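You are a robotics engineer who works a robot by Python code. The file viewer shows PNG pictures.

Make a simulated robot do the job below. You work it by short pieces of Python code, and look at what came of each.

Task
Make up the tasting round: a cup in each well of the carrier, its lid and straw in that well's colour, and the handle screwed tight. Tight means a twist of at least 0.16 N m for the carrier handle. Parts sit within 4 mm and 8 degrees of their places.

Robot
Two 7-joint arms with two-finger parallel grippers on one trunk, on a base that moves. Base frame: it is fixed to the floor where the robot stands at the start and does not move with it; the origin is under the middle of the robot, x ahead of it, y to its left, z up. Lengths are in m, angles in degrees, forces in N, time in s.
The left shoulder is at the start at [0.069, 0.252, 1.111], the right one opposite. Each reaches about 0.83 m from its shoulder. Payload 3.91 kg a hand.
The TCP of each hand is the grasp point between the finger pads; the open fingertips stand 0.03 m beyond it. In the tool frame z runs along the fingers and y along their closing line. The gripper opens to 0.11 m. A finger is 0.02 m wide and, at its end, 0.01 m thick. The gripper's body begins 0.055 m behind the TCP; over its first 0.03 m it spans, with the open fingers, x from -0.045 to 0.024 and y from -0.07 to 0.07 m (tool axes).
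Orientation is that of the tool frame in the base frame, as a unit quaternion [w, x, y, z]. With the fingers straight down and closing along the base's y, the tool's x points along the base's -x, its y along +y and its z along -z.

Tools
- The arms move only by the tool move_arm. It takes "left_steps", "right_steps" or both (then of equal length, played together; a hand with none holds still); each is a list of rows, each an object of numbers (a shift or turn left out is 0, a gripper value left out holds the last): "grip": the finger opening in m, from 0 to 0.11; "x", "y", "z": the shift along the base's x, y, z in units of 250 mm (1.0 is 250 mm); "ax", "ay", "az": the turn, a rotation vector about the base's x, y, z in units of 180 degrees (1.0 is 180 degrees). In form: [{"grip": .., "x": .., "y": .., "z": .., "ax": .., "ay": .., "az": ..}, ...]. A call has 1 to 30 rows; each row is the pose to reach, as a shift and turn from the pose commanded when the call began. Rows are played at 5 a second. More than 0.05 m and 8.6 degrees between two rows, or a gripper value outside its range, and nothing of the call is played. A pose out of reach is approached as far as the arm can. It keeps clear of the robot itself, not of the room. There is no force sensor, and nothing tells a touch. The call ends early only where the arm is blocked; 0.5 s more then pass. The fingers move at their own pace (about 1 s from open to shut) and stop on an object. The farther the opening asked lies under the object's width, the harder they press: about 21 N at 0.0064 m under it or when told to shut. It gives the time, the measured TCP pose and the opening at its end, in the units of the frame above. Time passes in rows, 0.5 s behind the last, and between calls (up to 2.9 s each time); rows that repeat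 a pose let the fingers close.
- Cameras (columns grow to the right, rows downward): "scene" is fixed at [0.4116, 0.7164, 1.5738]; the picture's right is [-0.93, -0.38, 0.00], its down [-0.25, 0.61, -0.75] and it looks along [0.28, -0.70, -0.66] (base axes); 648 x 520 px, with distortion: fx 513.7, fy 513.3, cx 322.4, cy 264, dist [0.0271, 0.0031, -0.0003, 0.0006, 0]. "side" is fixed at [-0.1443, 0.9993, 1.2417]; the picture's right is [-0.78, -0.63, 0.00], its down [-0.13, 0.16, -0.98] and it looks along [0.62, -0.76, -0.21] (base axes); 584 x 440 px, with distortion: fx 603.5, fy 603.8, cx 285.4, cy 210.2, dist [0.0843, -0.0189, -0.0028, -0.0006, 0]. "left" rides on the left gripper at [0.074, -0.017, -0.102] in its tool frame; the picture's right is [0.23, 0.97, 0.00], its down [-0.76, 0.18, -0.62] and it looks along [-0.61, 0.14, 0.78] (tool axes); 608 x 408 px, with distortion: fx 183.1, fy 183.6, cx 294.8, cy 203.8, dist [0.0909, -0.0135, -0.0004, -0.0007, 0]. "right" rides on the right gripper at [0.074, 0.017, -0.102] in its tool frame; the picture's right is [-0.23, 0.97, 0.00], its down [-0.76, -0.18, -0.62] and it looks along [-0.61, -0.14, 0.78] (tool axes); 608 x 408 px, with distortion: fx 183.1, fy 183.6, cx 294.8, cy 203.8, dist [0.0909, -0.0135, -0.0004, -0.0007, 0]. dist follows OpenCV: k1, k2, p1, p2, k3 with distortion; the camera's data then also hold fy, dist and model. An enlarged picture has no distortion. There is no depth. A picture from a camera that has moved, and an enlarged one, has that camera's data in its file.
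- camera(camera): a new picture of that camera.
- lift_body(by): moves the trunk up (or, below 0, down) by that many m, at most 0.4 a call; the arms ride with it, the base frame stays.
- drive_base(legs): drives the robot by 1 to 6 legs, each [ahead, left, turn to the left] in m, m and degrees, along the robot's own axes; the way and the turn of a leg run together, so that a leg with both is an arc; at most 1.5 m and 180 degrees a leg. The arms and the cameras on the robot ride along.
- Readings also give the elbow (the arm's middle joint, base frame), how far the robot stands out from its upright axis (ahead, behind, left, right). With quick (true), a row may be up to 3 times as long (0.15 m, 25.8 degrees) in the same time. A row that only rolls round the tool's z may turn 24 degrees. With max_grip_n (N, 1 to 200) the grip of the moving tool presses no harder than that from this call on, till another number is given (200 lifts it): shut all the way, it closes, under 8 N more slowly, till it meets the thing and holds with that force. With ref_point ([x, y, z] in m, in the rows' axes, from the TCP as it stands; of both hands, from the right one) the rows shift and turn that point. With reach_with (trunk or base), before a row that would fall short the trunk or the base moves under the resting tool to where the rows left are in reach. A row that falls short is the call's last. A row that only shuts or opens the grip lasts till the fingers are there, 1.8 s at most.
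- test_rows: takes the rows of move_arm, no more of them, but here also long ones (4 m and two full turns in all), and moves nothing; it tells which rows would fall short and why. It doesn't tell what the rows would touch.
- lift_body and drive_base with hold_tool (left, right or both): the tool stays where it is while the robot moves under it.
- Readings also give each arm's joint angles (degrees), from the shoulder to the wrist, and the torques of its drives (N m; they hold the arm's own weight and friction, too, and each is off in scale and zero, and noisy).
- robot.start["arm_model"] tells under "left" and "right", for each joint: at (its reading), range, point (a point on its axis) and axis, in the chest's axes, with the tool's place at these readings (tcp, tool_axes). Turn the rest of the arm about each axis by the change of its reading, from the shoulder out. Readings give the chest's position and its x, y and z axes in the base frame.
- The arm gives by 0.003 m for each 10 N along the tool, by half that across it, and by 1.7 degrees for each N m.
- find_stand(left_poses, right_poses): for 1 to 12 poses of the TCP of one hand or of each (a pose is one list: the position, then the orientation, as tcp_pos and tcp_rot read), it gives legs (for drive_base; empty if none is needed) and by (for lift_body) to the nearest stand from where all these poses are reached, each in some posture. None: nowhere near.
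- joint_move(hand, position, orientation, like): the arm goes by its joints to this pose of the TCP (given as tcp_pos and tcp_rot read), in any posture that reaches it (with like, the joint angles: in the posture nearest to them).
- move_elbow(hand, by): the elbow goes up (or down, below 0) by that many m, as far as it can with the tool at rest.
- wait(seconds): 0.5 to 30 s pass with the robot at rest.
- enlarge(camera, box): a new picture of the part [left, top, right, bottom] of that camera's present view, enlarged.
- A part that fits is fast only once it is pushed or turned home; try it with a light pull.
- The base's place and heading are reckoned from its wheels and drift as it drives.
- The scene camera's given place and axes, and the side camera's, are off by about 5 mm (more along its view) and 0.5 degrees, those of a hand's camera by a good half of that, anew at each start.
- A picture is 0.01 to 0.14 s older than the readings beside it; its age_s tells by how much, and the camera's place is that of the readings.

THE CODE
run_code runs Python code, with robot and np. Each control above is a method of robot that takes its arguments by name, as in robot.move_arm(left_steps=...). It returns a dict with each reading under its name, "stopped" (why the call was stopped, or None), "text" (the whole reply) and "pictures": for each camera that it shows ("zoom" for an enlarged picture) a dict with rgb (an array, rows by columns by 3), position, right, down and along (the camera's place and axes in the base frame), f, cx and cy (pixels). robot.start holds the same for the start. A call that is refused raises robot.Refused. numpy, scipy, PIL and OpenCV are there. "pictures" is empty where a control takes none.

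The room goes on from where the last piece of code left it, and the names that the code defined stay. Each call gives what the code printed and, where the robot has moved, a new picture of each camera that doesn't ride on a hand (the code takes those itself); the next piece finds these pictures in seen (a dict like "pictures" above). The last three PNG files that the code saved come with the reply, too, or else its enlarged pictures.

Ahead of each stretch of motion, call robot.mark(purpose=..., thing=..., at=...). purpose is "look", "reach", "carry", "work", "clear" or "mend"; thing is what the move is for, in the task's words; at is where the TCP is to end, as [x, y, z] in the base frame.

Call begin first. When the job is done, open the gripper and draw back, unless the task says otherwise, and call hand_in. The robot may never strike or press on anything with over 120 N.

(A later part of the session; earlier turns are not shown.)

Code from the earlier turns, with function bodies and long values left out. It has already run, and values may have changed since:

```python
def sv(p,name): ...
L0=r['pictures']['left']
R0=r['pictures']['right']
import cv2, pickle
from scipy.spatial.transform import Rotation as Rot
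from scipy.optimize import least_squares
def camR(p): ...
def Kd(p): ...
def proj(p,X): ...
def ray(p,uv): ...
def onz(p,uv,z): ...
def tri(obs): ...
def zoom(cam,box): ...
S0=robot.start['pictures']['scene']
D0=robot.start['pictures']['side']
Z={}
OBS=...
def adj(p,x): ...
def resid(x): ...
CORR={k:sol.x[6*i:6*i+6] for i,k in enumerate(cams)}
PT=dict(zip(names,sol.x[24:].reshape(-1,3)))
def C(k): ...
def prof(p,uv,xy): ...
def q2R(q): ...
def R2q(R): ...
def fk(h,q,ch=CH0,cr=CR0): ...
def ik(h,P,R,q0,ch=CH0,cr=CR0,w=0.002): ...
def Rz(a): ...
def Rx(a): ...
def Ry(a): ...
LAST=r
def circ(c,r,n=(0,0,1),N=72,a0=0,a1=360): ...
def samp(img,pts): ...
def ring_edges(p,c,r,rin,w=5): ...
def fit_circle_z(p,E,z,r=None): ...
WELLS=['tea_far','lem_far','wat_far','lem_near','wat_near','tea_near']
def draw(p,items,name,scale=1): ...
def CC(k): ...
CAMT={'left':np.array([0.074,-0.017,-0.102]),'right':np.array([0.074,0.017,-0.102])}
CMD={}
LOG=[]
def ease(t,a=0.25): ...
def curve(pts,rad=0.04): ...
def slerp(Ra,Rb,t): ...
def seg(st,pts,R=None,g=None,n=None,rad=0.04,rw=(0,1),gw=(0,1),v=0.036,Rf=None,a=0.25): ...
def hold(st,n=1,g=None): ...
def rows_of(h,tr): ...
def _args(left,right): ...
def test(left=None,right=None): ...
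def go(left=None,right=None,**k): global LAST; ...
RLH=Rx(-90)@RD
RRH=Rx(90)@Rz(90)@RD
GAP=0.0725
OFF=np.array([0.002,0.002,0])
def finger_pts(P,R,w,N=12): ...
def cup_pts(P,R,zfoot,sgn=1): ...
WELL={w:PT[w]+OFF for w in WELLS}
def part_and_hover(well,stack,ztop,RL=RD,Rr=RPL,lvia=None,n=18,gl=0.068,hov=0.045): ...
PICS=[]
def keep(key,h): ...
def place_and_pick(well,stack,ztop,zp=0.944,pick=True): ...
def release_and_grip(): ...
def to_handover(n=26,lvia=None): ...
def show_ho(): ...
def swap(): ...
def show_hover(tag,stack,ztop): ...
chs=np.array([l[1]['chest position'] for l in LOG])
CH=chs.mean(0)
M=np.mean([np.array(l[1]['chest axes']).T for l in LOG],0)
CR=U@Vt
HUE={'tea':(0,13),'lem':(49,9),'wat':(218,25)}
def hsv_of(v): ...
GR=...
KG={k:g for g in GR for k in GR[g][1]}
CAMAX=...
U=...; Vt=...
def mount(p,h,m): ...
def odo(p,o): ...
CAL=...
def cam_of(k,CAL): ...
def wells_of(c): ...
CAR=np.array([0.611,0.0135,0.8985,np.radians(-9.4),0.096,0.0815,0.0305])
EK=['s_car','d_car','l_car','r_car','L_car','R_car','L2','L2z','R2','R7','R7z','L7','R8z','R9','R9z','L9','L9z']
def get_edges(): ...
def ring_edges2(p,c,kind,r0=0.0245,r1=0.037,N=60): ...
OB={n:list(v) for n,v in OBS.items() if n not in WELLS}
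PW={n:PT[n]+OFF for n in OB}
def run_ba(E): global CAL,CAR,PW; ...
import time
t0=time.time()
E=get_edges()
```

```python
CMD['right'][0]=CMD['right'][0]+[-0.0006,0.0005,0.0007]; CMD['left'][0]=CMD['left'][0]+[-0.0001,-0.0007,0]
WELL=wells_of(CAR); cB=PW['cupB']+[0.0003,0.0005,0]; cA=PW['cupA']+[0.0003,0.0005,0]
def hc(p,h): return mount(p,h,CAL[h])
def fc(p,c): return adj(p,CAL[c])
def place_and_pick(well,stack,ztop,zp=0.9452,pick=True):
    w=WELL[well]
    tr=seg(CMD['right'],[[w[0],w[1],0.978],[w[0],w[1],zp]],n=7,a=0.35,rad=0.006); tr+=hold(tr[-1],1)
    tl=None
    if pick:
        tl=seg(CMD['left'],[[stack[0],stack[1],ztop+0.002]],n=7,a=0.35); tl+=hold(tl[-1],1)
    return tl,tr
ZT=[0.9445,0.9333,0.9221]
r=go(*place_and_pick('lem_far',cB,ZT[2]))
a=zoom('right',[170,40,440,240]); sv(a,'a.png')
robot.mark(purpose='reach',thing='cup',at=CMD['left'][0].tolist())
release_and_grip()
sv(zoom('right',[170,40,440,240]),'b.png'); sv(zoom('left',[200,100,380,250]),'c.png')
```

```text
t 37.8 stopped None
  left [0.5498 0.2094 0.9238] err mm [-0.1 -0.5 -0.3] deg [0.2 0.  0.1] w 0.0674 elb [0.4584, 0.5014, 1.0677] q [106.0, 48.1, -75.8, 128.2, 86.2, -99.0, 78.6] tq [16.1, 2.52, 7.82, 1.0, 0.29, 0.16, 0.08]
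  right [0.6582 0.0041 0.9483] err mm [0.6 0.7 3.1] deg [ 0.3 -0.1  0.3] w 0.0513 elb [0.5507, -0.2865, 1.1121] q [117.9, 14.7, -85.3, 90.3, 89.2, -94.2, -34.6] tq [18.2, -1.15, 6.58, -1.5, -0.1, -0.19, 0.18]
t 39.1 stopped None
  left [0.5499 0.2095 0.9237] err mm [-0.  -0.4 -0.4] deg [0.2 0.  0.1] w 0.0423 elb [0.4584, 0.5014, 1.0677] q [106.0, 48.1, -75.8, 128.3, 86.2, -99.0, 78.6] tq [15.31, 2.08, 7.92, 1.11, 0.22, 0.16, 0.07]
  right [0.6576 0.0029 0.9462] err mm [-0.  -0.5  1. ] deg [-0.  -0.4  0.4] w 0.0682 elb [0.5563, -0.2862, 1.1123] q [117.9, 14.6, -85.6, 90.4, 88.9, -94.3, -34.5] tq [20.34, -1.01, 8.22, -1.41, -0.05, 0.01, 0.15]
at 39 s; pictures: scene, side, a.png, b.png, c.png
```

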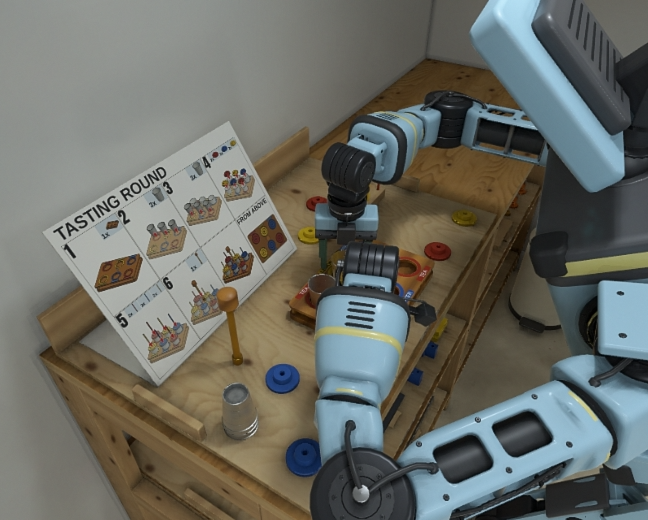

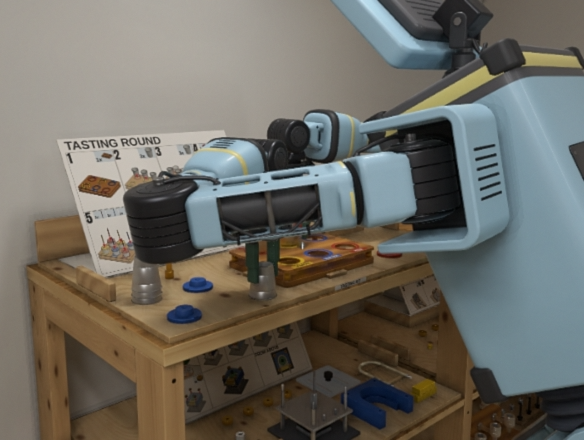

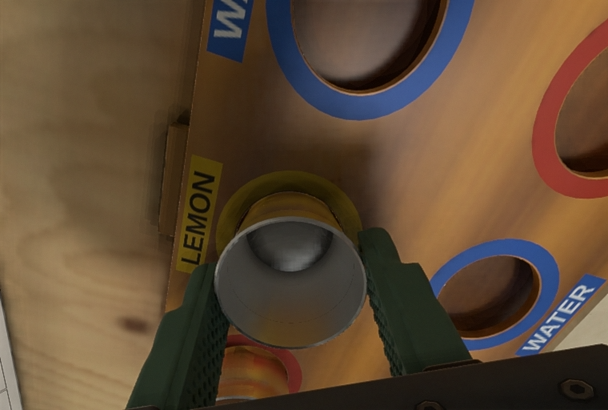

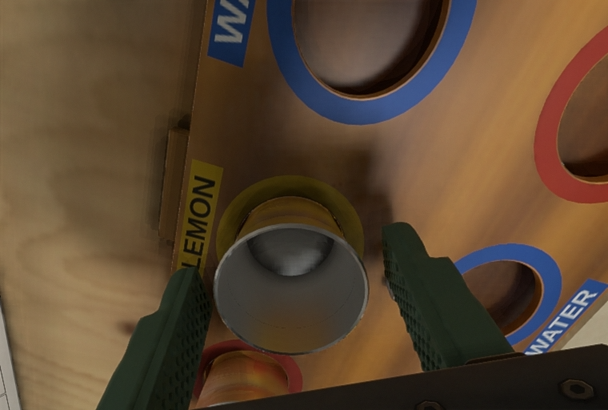

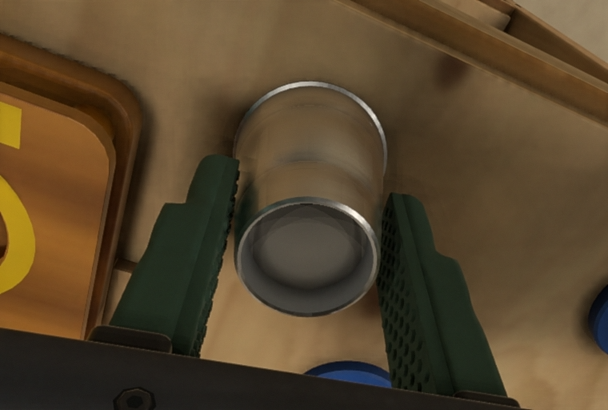

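```python
Sc=fc(S0,'s'); Dc=fc(D0,'d')
print('bar',tri([(Sc,(203,428)),(Dc,(113,283))]),onz(Sc,[(136,386),(203,424)],0.893))
HO=np.array([0.59,0.11,1.145])
r=go(*to_handover())
def show_ho():
    a=zoom('right',[200,100,400,280]); p=hc(a,'right'); PL,RL,_=CMD['left']; PR,RR,_=CMD['right']
    draw(p,[(proj(p,cup_pts(PL,RL,0.002)),'lime'),(proj(p,finger_pts(PR,RR,LAST['right_width'])),'red')],'a.png',1)
show_ho()
```

```text
bar (array([0.731 , 0.3986, 0.8992]), array([0.0001, 0.0001])) [[0.8721 0.371  0.893 ]
 [0.7374 0.3899 0.893 ]]
t 44.9 stopped None
  left [0.5901 0.1101 1.1451] err mm [0.1 0.1 0.1] deg [-0.  -0.2  0.1] w 0.042 elb [0.4217, 0.5216, 1.0162] q [86.7, 52.3, -44.7, 120.5, 136.9, -39.5, 42.4] tq [14.74, 4.98, 7.83, 2.32, 0.81, 0.82, 0.05]
  right [0.5906 0.0369 1.1443] err mm [ 0.6 -0.6 -0.7] deg [-0.1 -0.  -0.3] w 0.0691 elb [0.4829, -0.391, 0.9811] q [87.6, 32.8, -46.6, 119.3, 105.9, -36.9, -23.9] tq [16.68, -0.3, 7.08, 0.34, 0.24, 1.02, 0.11]
at 45 s; pictures: scene, side, a.png
```

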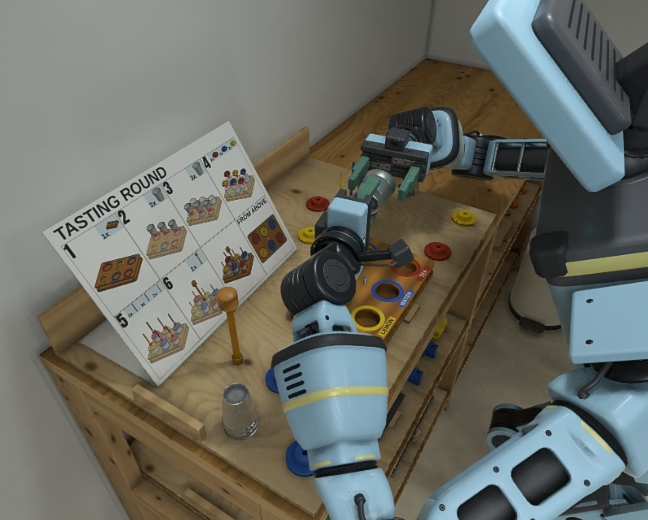

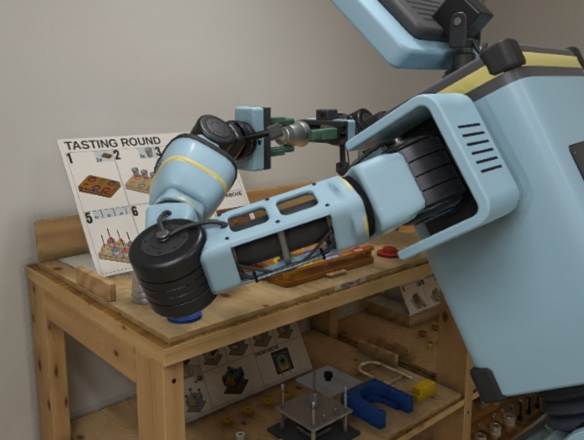

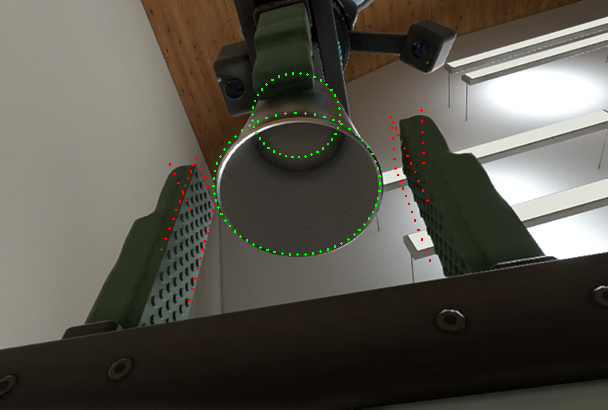

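```python
def show_hover(tag,stack,ztop):
    Z['R'+tag+'z']=zoom('right',[170,40,440,240]); keep('R'+tag+'z','right')
    Z['R'+tag]=robot.camera(camera='right')['pictures']['right']; keep('R'+tag,'right')
    Z['L'+tag]=robot.camera(camera='left')['pictures']['left']; keep('L'+tag,'left')
    Z['L'+tag+'z']=zoom('left',[200,70,380,220]); keep('L'+tag+'z','left')
    PR,RR,_=CMD['right']
    p=hc(Z['R'+tag+'z'],'right'); draw(p,[(proj(p,cup_pts(PR,RR,0.0715,-1)),'lime')]+[(proj(p,circ(WELL[w],0.0308)),'red') for w in WELLS],'a.png',2)
    if stack is not None:
        p=hc(Z['L'+tag+'z'],'left'); draw(p,[(proj(p,circ([stack[0],stack[1],ztop],0.019)),'lime'),(proj(p,finger_pts(*CMD['left'])),'red')],'b.png',1)
swap()
tl,tr=part_and_hover('wat_far',cA,ZT[0],n=22,lvia=[[cA[0]-0.01,cA[1],1.11]])
r=go(tl,tr)
show_hover('10',cA,ZT[0])
```

```text
t 46.0 stopped None
  right [0.5909 0.0369 1.1443] err mm [ 0.9 -0.6 -0.7] deg [-0.2 -0.  -0.2] w 0.0514 elb [0.4829, -0.391, 0.9811] q [87.6, 32.8, -46.6, 119.3, 105.9, -36.9, -23.9] tq [16.71, -0.51, 7.08, 0.63, 0.23, 0.95, 0.12]
t 46.6 stopped None
  left [0.59   0.1103 1.145 ] err mm [0.  0.3 0. ] deg [-0.  -0.2 -0. ] w 0.0659 elb [0.4217, 0.5216, 1.0162] q [86.7, 52.3, -44.7, 120.5, 136.9, -39.6, 42.4] tq [15.41, 4.63, 7.68, 1.76, 0.68, 0.81, 0.15]
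t 51.3 stopped None
  left [0.6956 0.3567 0.9887] err mm [-0.3  1.5 -0.8] deg [-0.  -0.1 -0. ] w 0.0666 elb [0.4419, 0.5189, 1.1015] q [112.3, 52.4, -70.2, 92.7, 86.6, -105.0, 39.0] tq [19.15, 1.34, 8.48, 1.04, 0.2, 0.17, 0.11]
  right [ 0.6438 -0.0759  0.9921] err mm [-0.6  1.3  0.1] deg [ 0.  -0.2  0.2] w 0.0507 elb [0.5313, -0.357, 1.1265] q [119.6, 27.6, -80.0, 101.1, 92.7, -100.1, -16.3] tq [19.67, -0.55, 8.05, -1.22, -0.03, 0.01, 0.16]
at 51 s; pictures: scene, side, a.png, b.png
```

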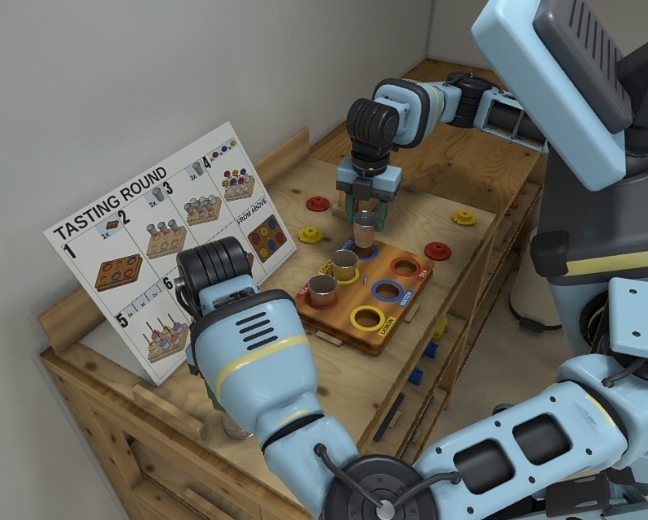

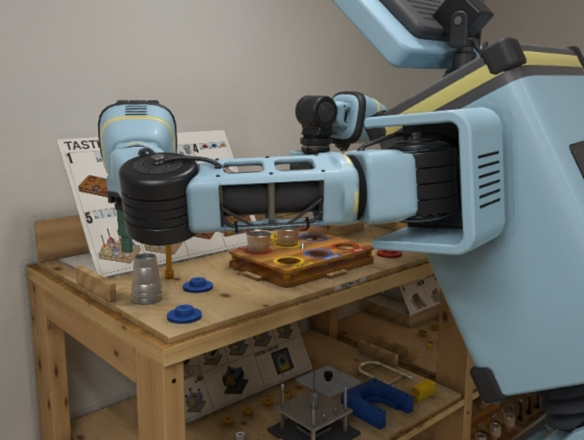

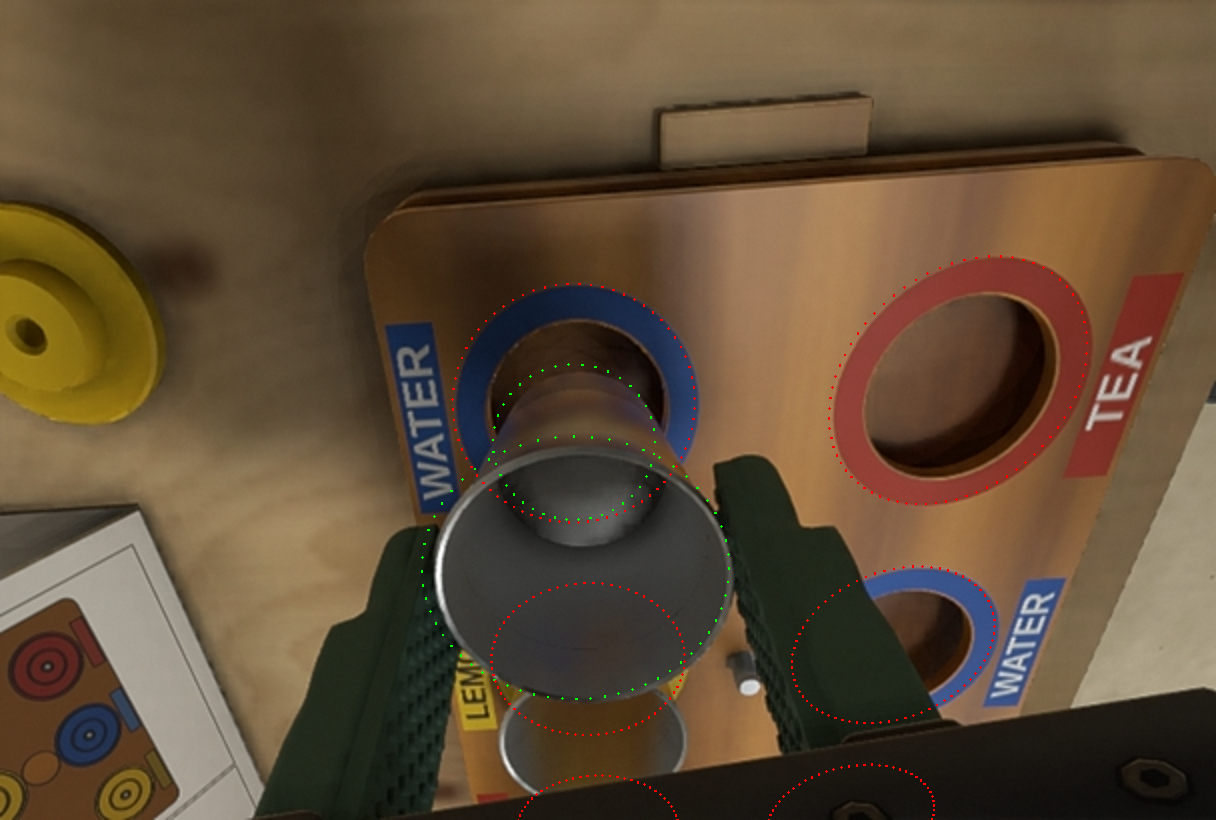

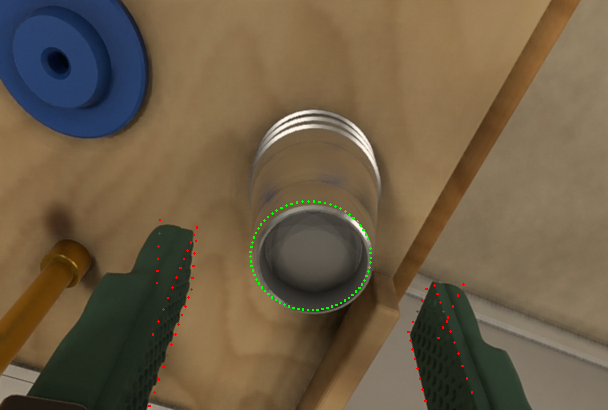

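```python
cA=cA+[0.001,0.0012,0]
r=go(*place_and_pick('wat_far',cA,ZT[0],zp=0.9465))
robot.mark(purpose='reach',thing='cup',at=CMD['left'][0].tolist())
release_and_grip()
sv(zoom('left',[200,100,380,250]),'c.png')
Z['s11']=zoom('scene',[285,215,435,345]); p=fc(Z['s11'],'s')
draw(p,[(proj(p,circ(WELL[w]*[1,1,0]+[0,0,0.936],0.0262)),'lime') for w in WELLS[:3]],'a.png',2)
```

```text
t 53.1 stopped None
  left [0.6965 0.3563 0.9478] err mm [-0.4 -0.1  1.3] deg [-0.1 -0.1 -0. ] w 0.0666 elb [0.4392, 0.5205, 1.0837] q [107.7, 53.0, -71.0, 93.4, 83.9, -100.5, 38.5] tq [17.93, 2.74, 8.4, 1.72, 0.22, 0.2, 0.14]
  right [ 0.6438 -0.0764  0.9474] err mm [-0.6  0.8  0.9] deg [ 0.1 -0.2  0.3] w 0.0507 elb [0.5297, -0.3607, 1.1034] q [115.2, 28.2, -82.1, 102.4, 88.2, -96.7, -16.3] tq [17.94, -1.17, 7.72, -1.17, -0.09, -0.07, 0.16]
t 54.3 stopped None
  left [0.6965 0.3563 0.9476] err mm [-0.4 -0.1  1.1] deg [-0.1 -0.1 -0. ] w 0.0426 elb [0.4392, 0.5205, 1.0837] q [107.7, 53.1, -71.0, 93.4, 83.9, -100.5, 38.6] tq [18.22, 2.72, 8.5, 1.52, 0.28, 0.12, 0.07]
  right [ 0.6444 -0.0766  0.9456] err mm [ 0.   0.6 -0.9] deg [ 0.1 -0.2  0.3] w 0.0677 elb [0.5329, -0.3613, 1.1008] q [115.1, 28.2, -82.1, 102.4, 88.1, -96.6, -16.2] tq [18.89, -0.72, 8.3, -0.87, -0.11, -0.03, 0.2]
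at 54 s; pictures: scene, side, c.png, a.png
```

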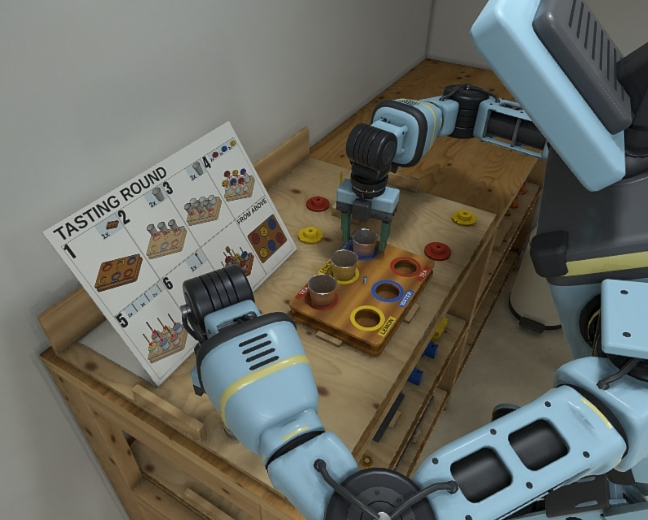

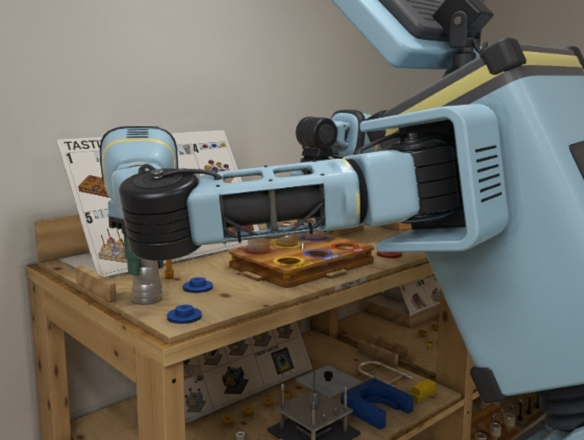

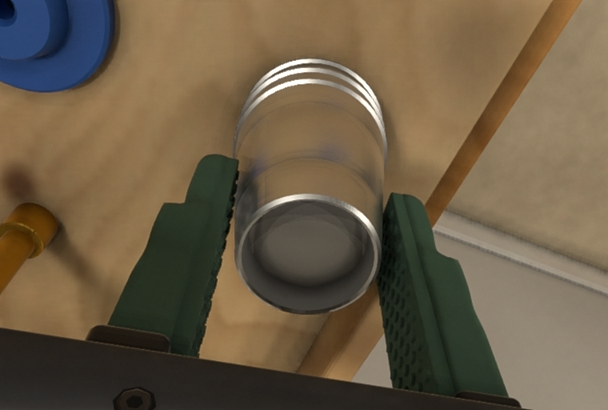

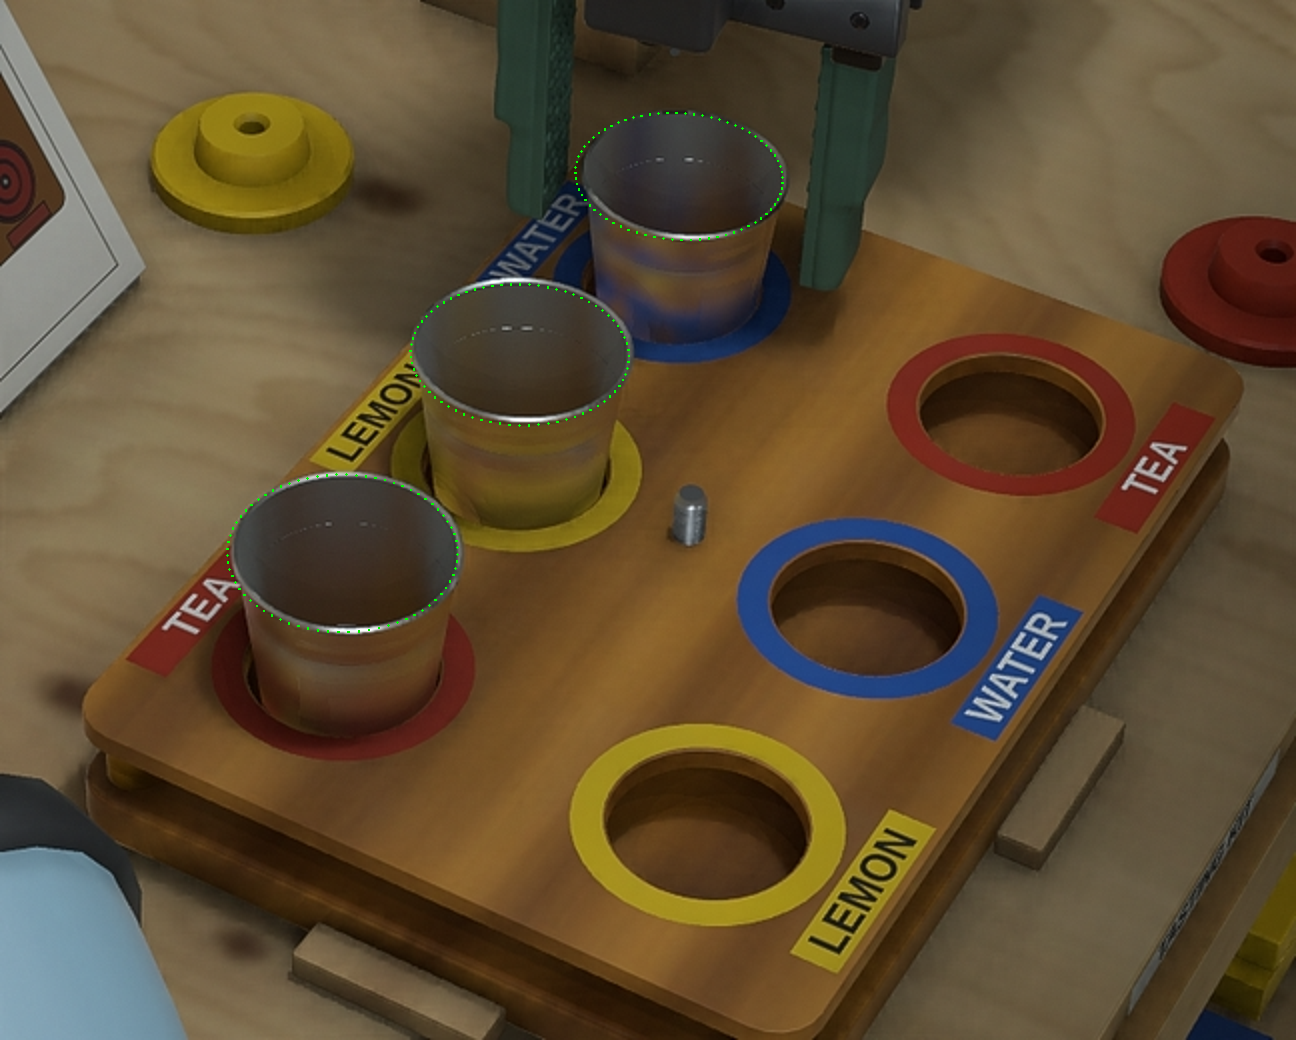

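```python
def to_handover(n=28,rw=(0.24,0.76)):
    robot.mark(purpose='carry',thing='cup',at=HO.tolist())
    PL=CMD['left'][0]; PR=CMD['right'][0]
    tl=seg(CMD['left'],[PL+[0,0,0.15],HO+[0,0.085,0],HO],RLH,n=n,rad=[0.075,0.04],rw=rw,a=0.25)
    tr=seg(CMD['right'],[PR+[0,0,0.10],HO-[0,GAP,0]],RRH,g=0.07,n=20,rad=0.06,rw=(0.25,1.0))
    # checks: straight lift before turning, turn done before the cup enters the other hand
    for P,R,g in tl:
        a=np.degrees(Rot.from_matrix(R@RLH.T).magnitude())
        if P[2]-PL[2]<0.055: assert a>89 and np.linalg.norm((P-PL)[:2])<0.001,(P,a)
        if P[1]<0.15: assert a<1 and abs(P[2]-HO[2])<0.001,(P,a)
    return tl,tr
r=go(*to_handover())
show_ho()
```

```text
t 60.5 stopped None
  left [0.5893 0.1096 1.1442] err mm [-0.7 -0.4 -0.8] deg [-0.  -0.1  0.2] w 0.0426 elb [0.4174, 0.5208, 1.0163] q [86.8, 52.3, -44.7, 120.6, 136.8, -39.3, 42.6] tq [14.98, 5.03, 7.88, 1.17, 0.81, 0.73, 0.03]
  right [0.5894 0.0374 1.1462] err mm [-0.6 -0.1  1.2] deg [-0.1 -0.  -0.3] w 0.0697 elb [0.4821, -0.3901, 0.9805] q [87.5, 32.4, -46.1, 119.3, 105.6, -37.5, -23.7] tq [16.67, 0.12, 6.99, 0.42, 0.21, 0.99, 0.22]
at 61 s; pictures: scene, side, a.png
```

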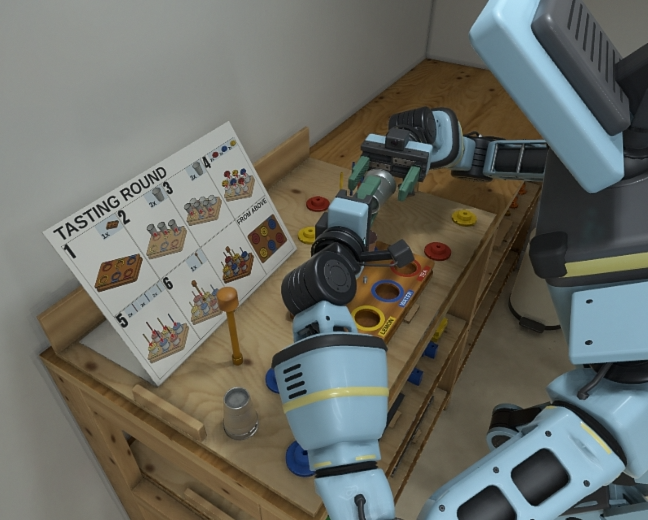

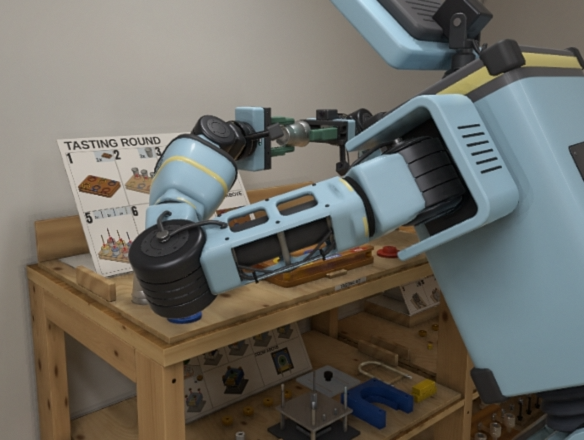

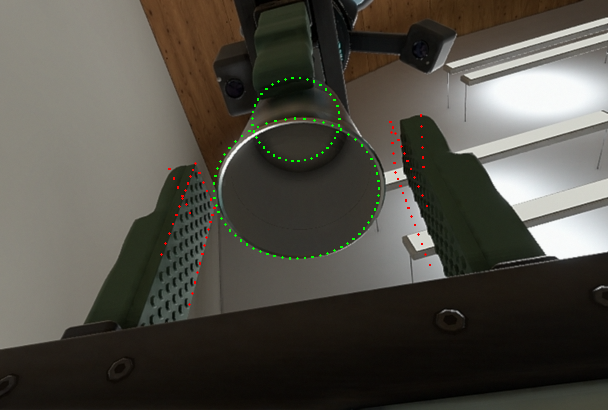

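```python
swap()
r=go(*part_and_hover('lem_near',cA,ZT[1],n=22,lvia=[[cA[0]-0.01,cA[1],1.11]]))
show_hover('12',cA,ZT[1])
```

```text
t 61.7 stopped None
  right [0.5896 0.0374 1.1461] err mm [-0.4 -0.1  1.1] deg [-0.1 -0.1 -0.3] w 0.0513 elb [0.4821, -0.3901, 0.9805] q [87.5, 32.4, -46.1, 119.3, 105.6, -37.5, -23.7] tq [16.57, 0.11, 7.37, 0.59, 0.22, 0.96, 0.17]
t 62.3 stopped None
  left [0.5894 0.1098 1.1441] err mm [-0.6 -0.2 -0.9] deg [-0.  -0.   0.2] w 0.0665 elb [0.4174, 0.5208, 1.0163] q [86.8, 52.3, -44.6, 120.6, 136.9, -39.4, 42.6] tq [15.66, 4.52, 7.76, 1.58, 0.71, 0.82, 0.11]
t 67.1 stopped None
  left [0.697  0.3566 0.9773] err mm [ 0.1  0.2 -1. ] deg [-0.  -0.  -0.1] w 0.0671 elb [0.4452, 0.5172, 1.0871] q [106.9, 51.8, -65.6, 92.6, 83.6, -105.6, 38.1] tq [18.35, 3.27, 8.57, 1.49, 0.32, 0.17, 0.0]
  right [0.5773 0.1    0.9921] err mm [0.7 0.4 0.1] deg [-0.1 -0.1  0.2] w 0.0511 elb [0.5519, -0.2049, 1.1563] q [124.2, 1.0, -85.8, 91.6, 96.0, -94.2, 1.0] tq [17.87, -0.17, 8.11, -1.61, -0.09, 0.09, 0.09]
at 67 s; pictures: scene, side, a.png, b.png
```

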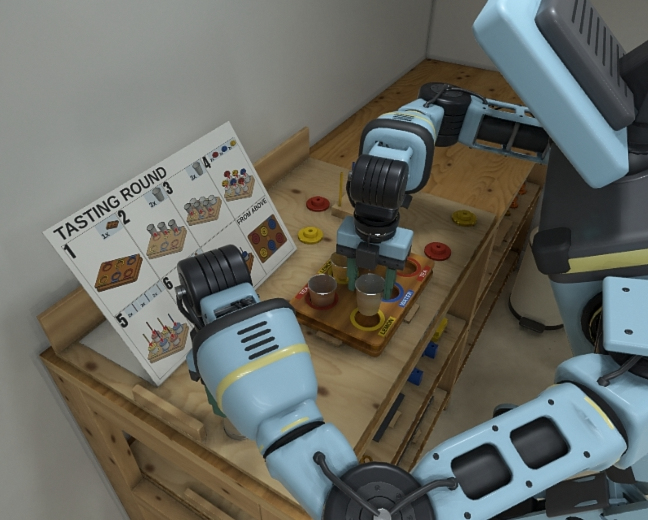

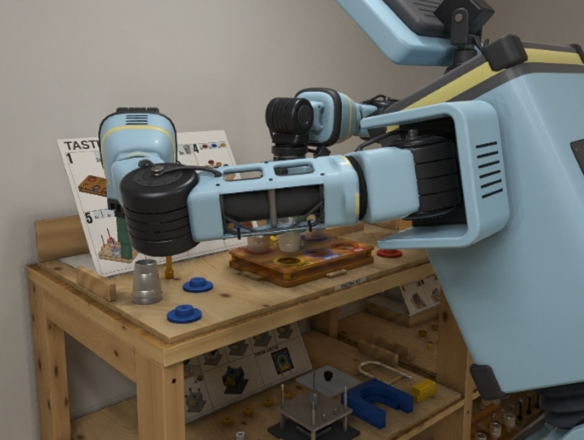

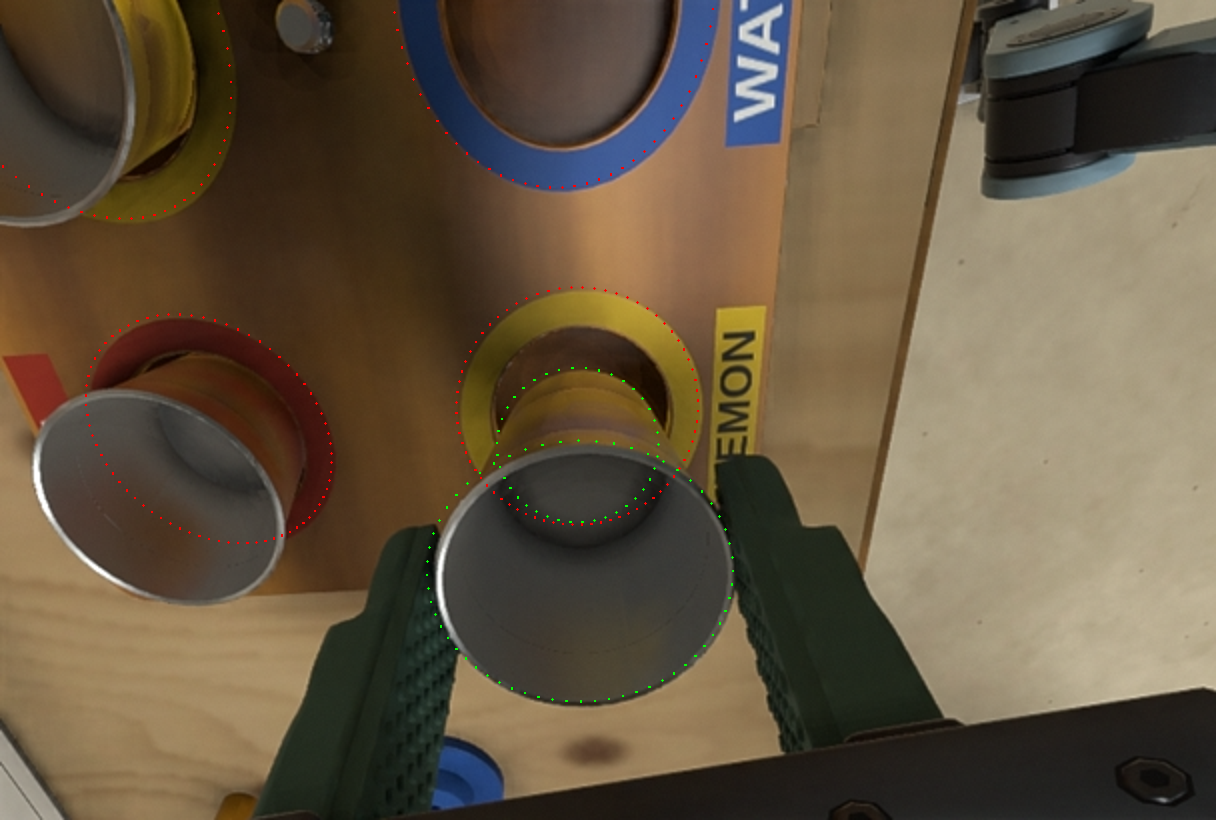

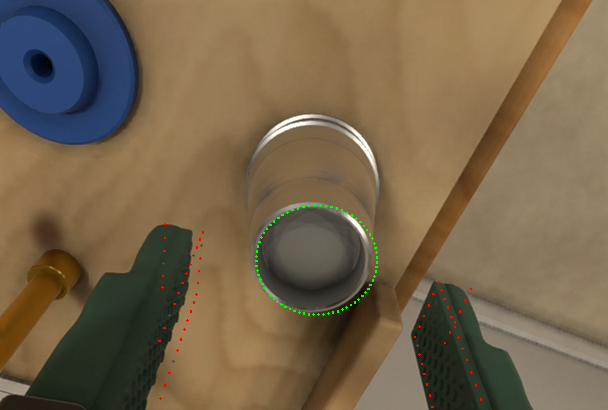

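```python
r=go(*place_and_pick('lem_near',cA,ZT[1],zp=0.9465))
robot.mark(purpose='reach',thing='cup',at=CMD['left'][0].tolist())
release_and_grip()
sv(zoom('right',[170,40,440,240]),'b.png')
r=go(*to_handover()); print(r['chest position'],r['chest axes'],r['trunk travel left (down, up)'])
show_ho()
```

```text
t 68.7 stopped None
  left [0.6976 0.3566 0.9359] err mm [0.7 0.2 0.6] deg [-0.1 -0.  -0.1] w 0.0671 elb [0.4403, 0.5199, 1.069] q [102.4, 52.2, -66.4, 93.1, 80.9, -101.2, 37.7] tq [17.99, 3.56, 7.77, 1.84, 0.17, 0.21, 0.08]
  right [0.578  0.0991 0.9468] err mm [ 1.4 -0.5  0.3] deg [ 0.1 -0.1  0.2] w 0.0511 elb [0.5537, -0.2075, 1.1287] q [119.9, 1.2, -88.9, 92.6, 91.6, -91.1, 1.4] tq [17.98, -1.29, 7.82, -1.02, -0.11, 0.01, 0.21]
t 70.0 stopped None
  left [0.6975 0.3567 0.9359] err mm [0.6 0.3 0.6] deg [-0.1 -0.  -0.1] w 0.0427 elb [0.4403, 0.5199, 1.069] q [102.4, 52.3, -66.5, 93.2, 80.9, -101.2, 37.7] tq [18.31, 3.52, 8.24, 1.57, 0.27, 0.16, 0.04]
  right [0.578  0.0991 0.9467] err mm [ 1.4 -0.5  0.2] deg [ 0.1 -0.1  0.2] w 0.0681 elb [0.5537, -0.2075, 1.1287] q [119.9, 1.2, -88.9, 92.6, 91.6, -91.1, 1.4] tq [18.12, -0.63, 8.51, -1.48, -0.06, 0.02, 0.18]
t 75.9 stopped None
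  left [0.5901 0.1104 1.1448] err mm [ 0.1  0.4 -0.2] deg [ 0.2  0.  -0.2] w 0.0427 elb [0.4147, 0.5221, 1.0222] q [86.9, 52.7, -45.8, 120.1, 138.1, -39.4, 41.0] tq [16.08, 4.42, 7.79, 1.65, 0.6, 0.86, 0.13]
  right [0.5902 0.0368 1.1444] err mm [ 0.2 -0.7 -0.6] deg [ 0.1 -0.1 -0. ] w 0.0687 elb [0.4822, -0.3901, 0.9794] q [86.3, 32.2, -45.9, 119.0, 106.0, -37.6, -25.1] tq [16.57, -0.17, 6.73, 0.66, 0.2, 0.99, 0.2]
[0.2041, 0.0195, 1.1274] [[0.88, 0.0025, -0.475], [-0.0028, 1.0, -0.0001], [0.475, 0.0014, 0.88]] [-0.384, 0.13]
at 76 s; pictures: scene, side, b.png, a.png
```

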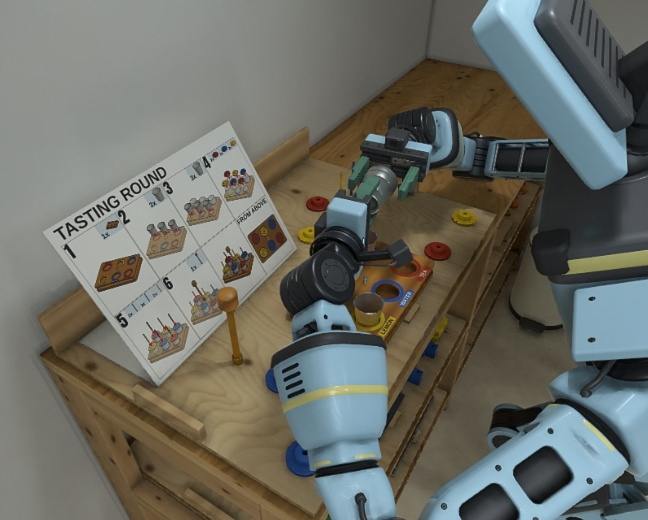

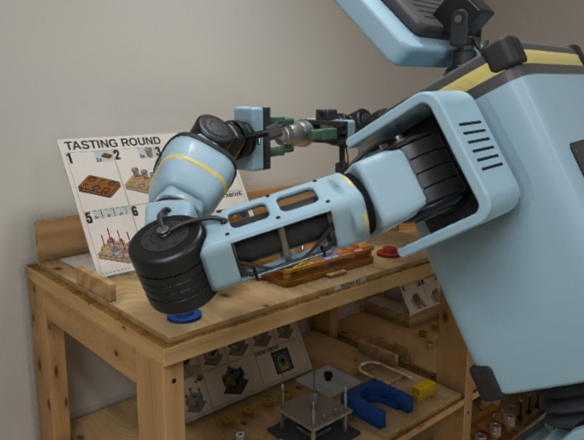

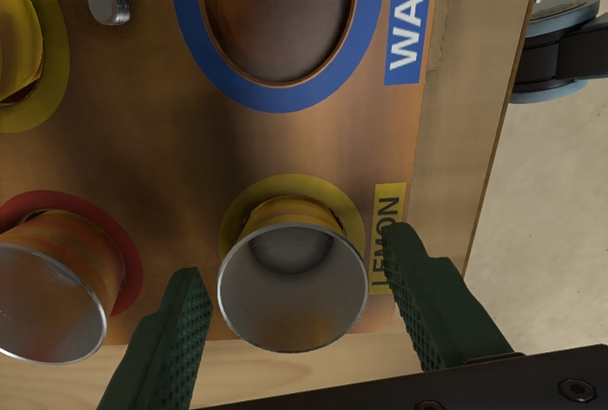

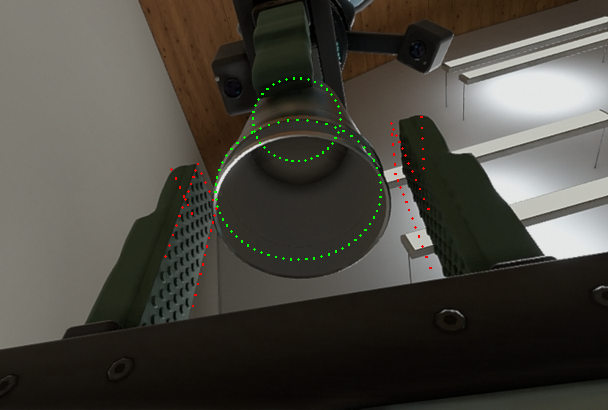

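```python
PL,RL,_=CMD['left']; PR,RR,_=CMD['right']
Z['d13']=zoom('side',[255,95,352,168]); Z['L13z']=zoom('left',[200,70,380,250]); Z['s13']=zoom('scene',[325,125,433,225]); Z['R13z']=zoom('right',[200,100,400,280])
def two(P,R): return [(cup_pts(P,R,0.002)[40:],'lime'),(cup_pts(P,R,0.0132)[40:],'yellow')]
p=fc(Z['d13'],'d'); draw(p,[(proj(p,a),c) for a,c in two(PL,RL)]+[(proj(p,finger_pts(PR,RR,0.0687)),'red')],'a.png',2)
p=hc(Z['L13z'],'left'); draw(p,[(proj(p,a),c) for a,c in two(PL,RL)],'b.png',2)
p=hc(Z['R13z'],'right'); draw(p,[(proj(p,a),c) for a,c in two(PL,RL)],'c.png',2)
```

```text
at 76 s; pictures: a.png, b.png, c.png
```

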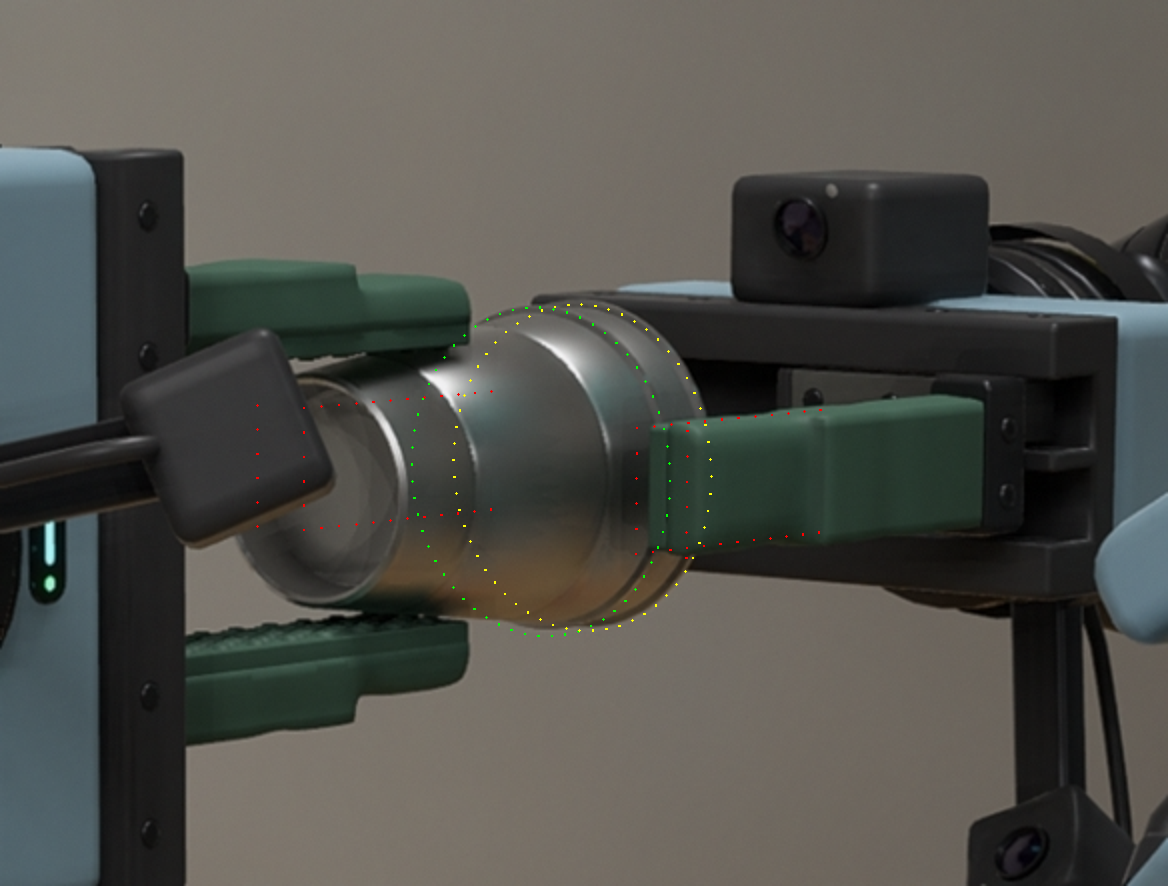

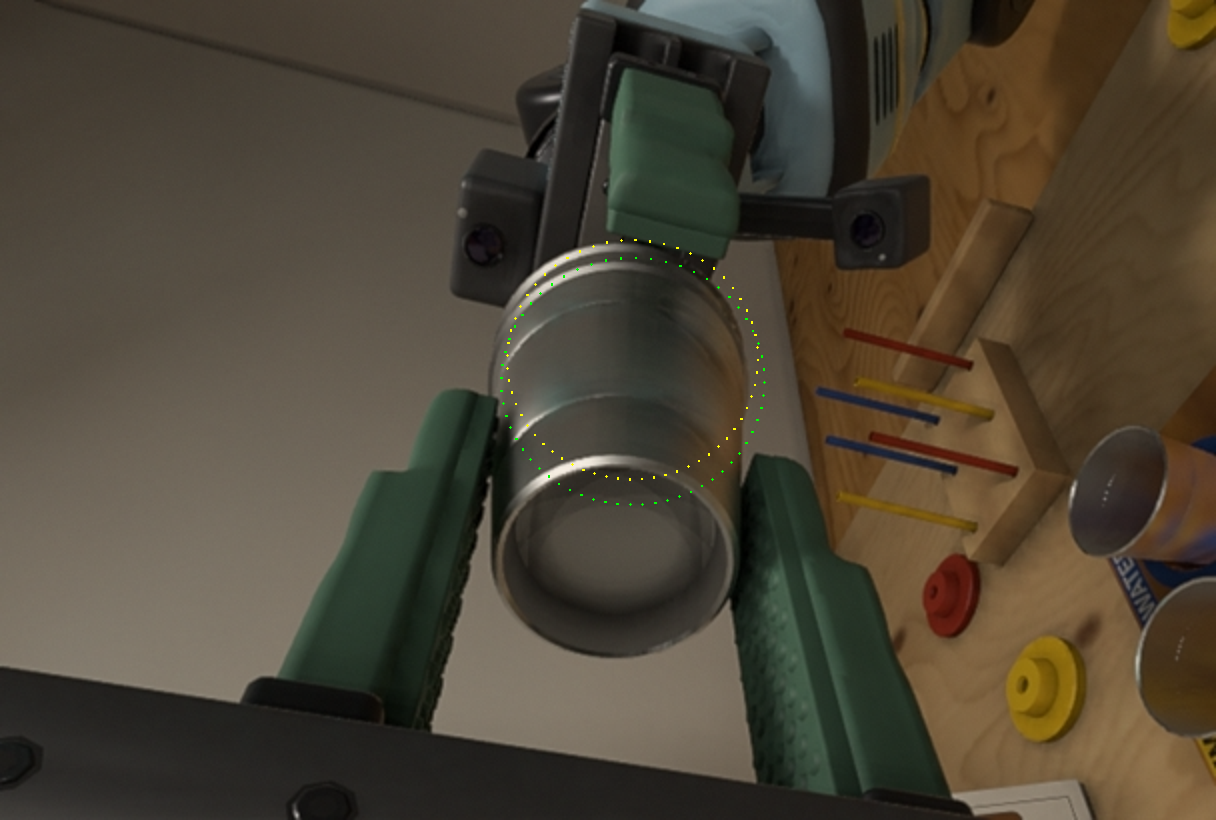

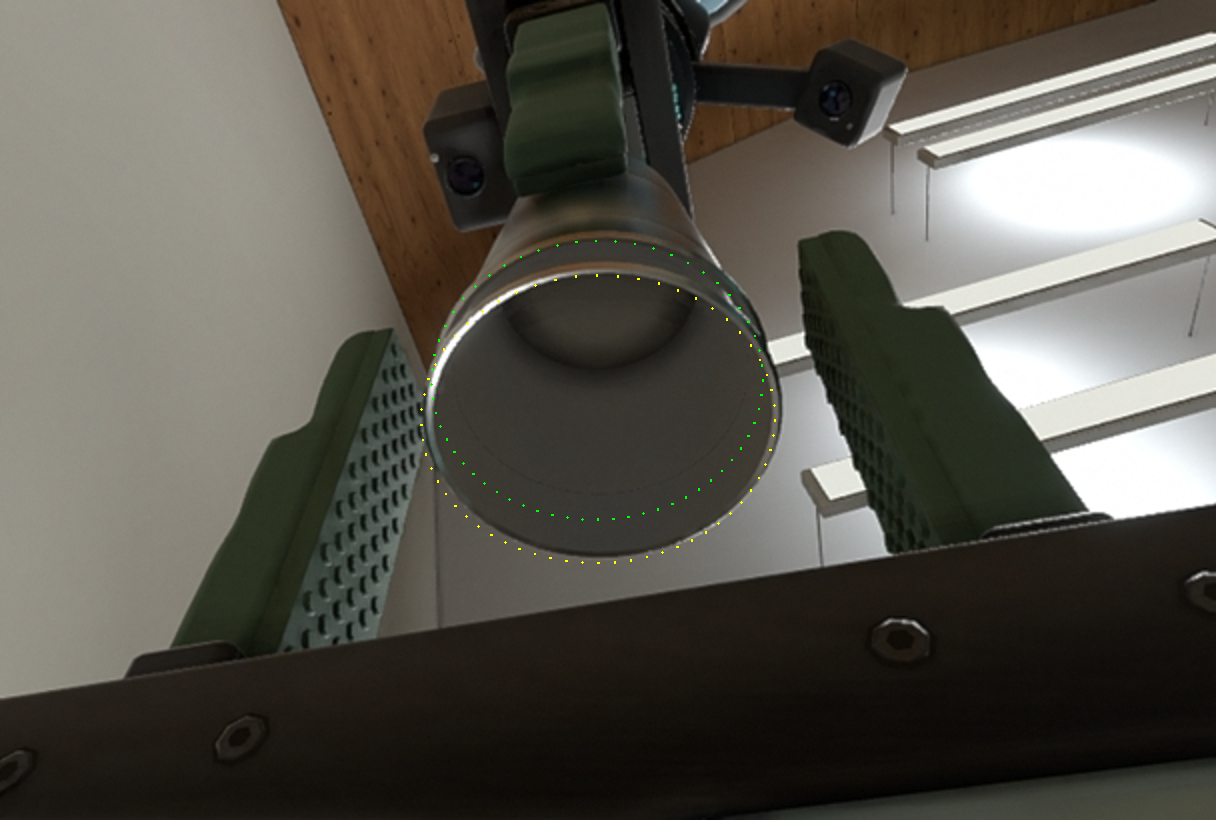

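```python
PG=np.array([0.5898,0.0162,1.1445])
robot.mark(purpose='mend',thing='cups stuck together',at=PG.tolist())
tr=seg(CMD['right'],[PG],n=4); tr+=hold(tr[-1],1); tr+=hold(tr[-1],1,g=0.0)
r=go(None,tr,max_grip_n=21)
PL,RL,_=CMD['left']; PR,RR,_=CMD['right']
sv(zoom('side',[255,95,352,168]),'a.png'); sv(zoom('left',[250,100,352,168]),'b.png'); sv(zoom('scene',[325,125,433,225]),'c.png')
```

```text
t 78.1 stopped None
  right [0.5903 0.017  1.1451] err mm [0.5 0.8 0.6] deg [ 0.1 -0.2 -0.1] w 0.0491 elb [0.4738, -0.4045, 0.9764] q [84.1, 34.7, -42.9, 119.9, 109.4, -39.6, -27.6] tq [16.26, 0.46, 6.94, 0.68, 0.23, 0.93, 0.1]
at 78 s; pictures: scene, side, a.png, b.png, c.png
```

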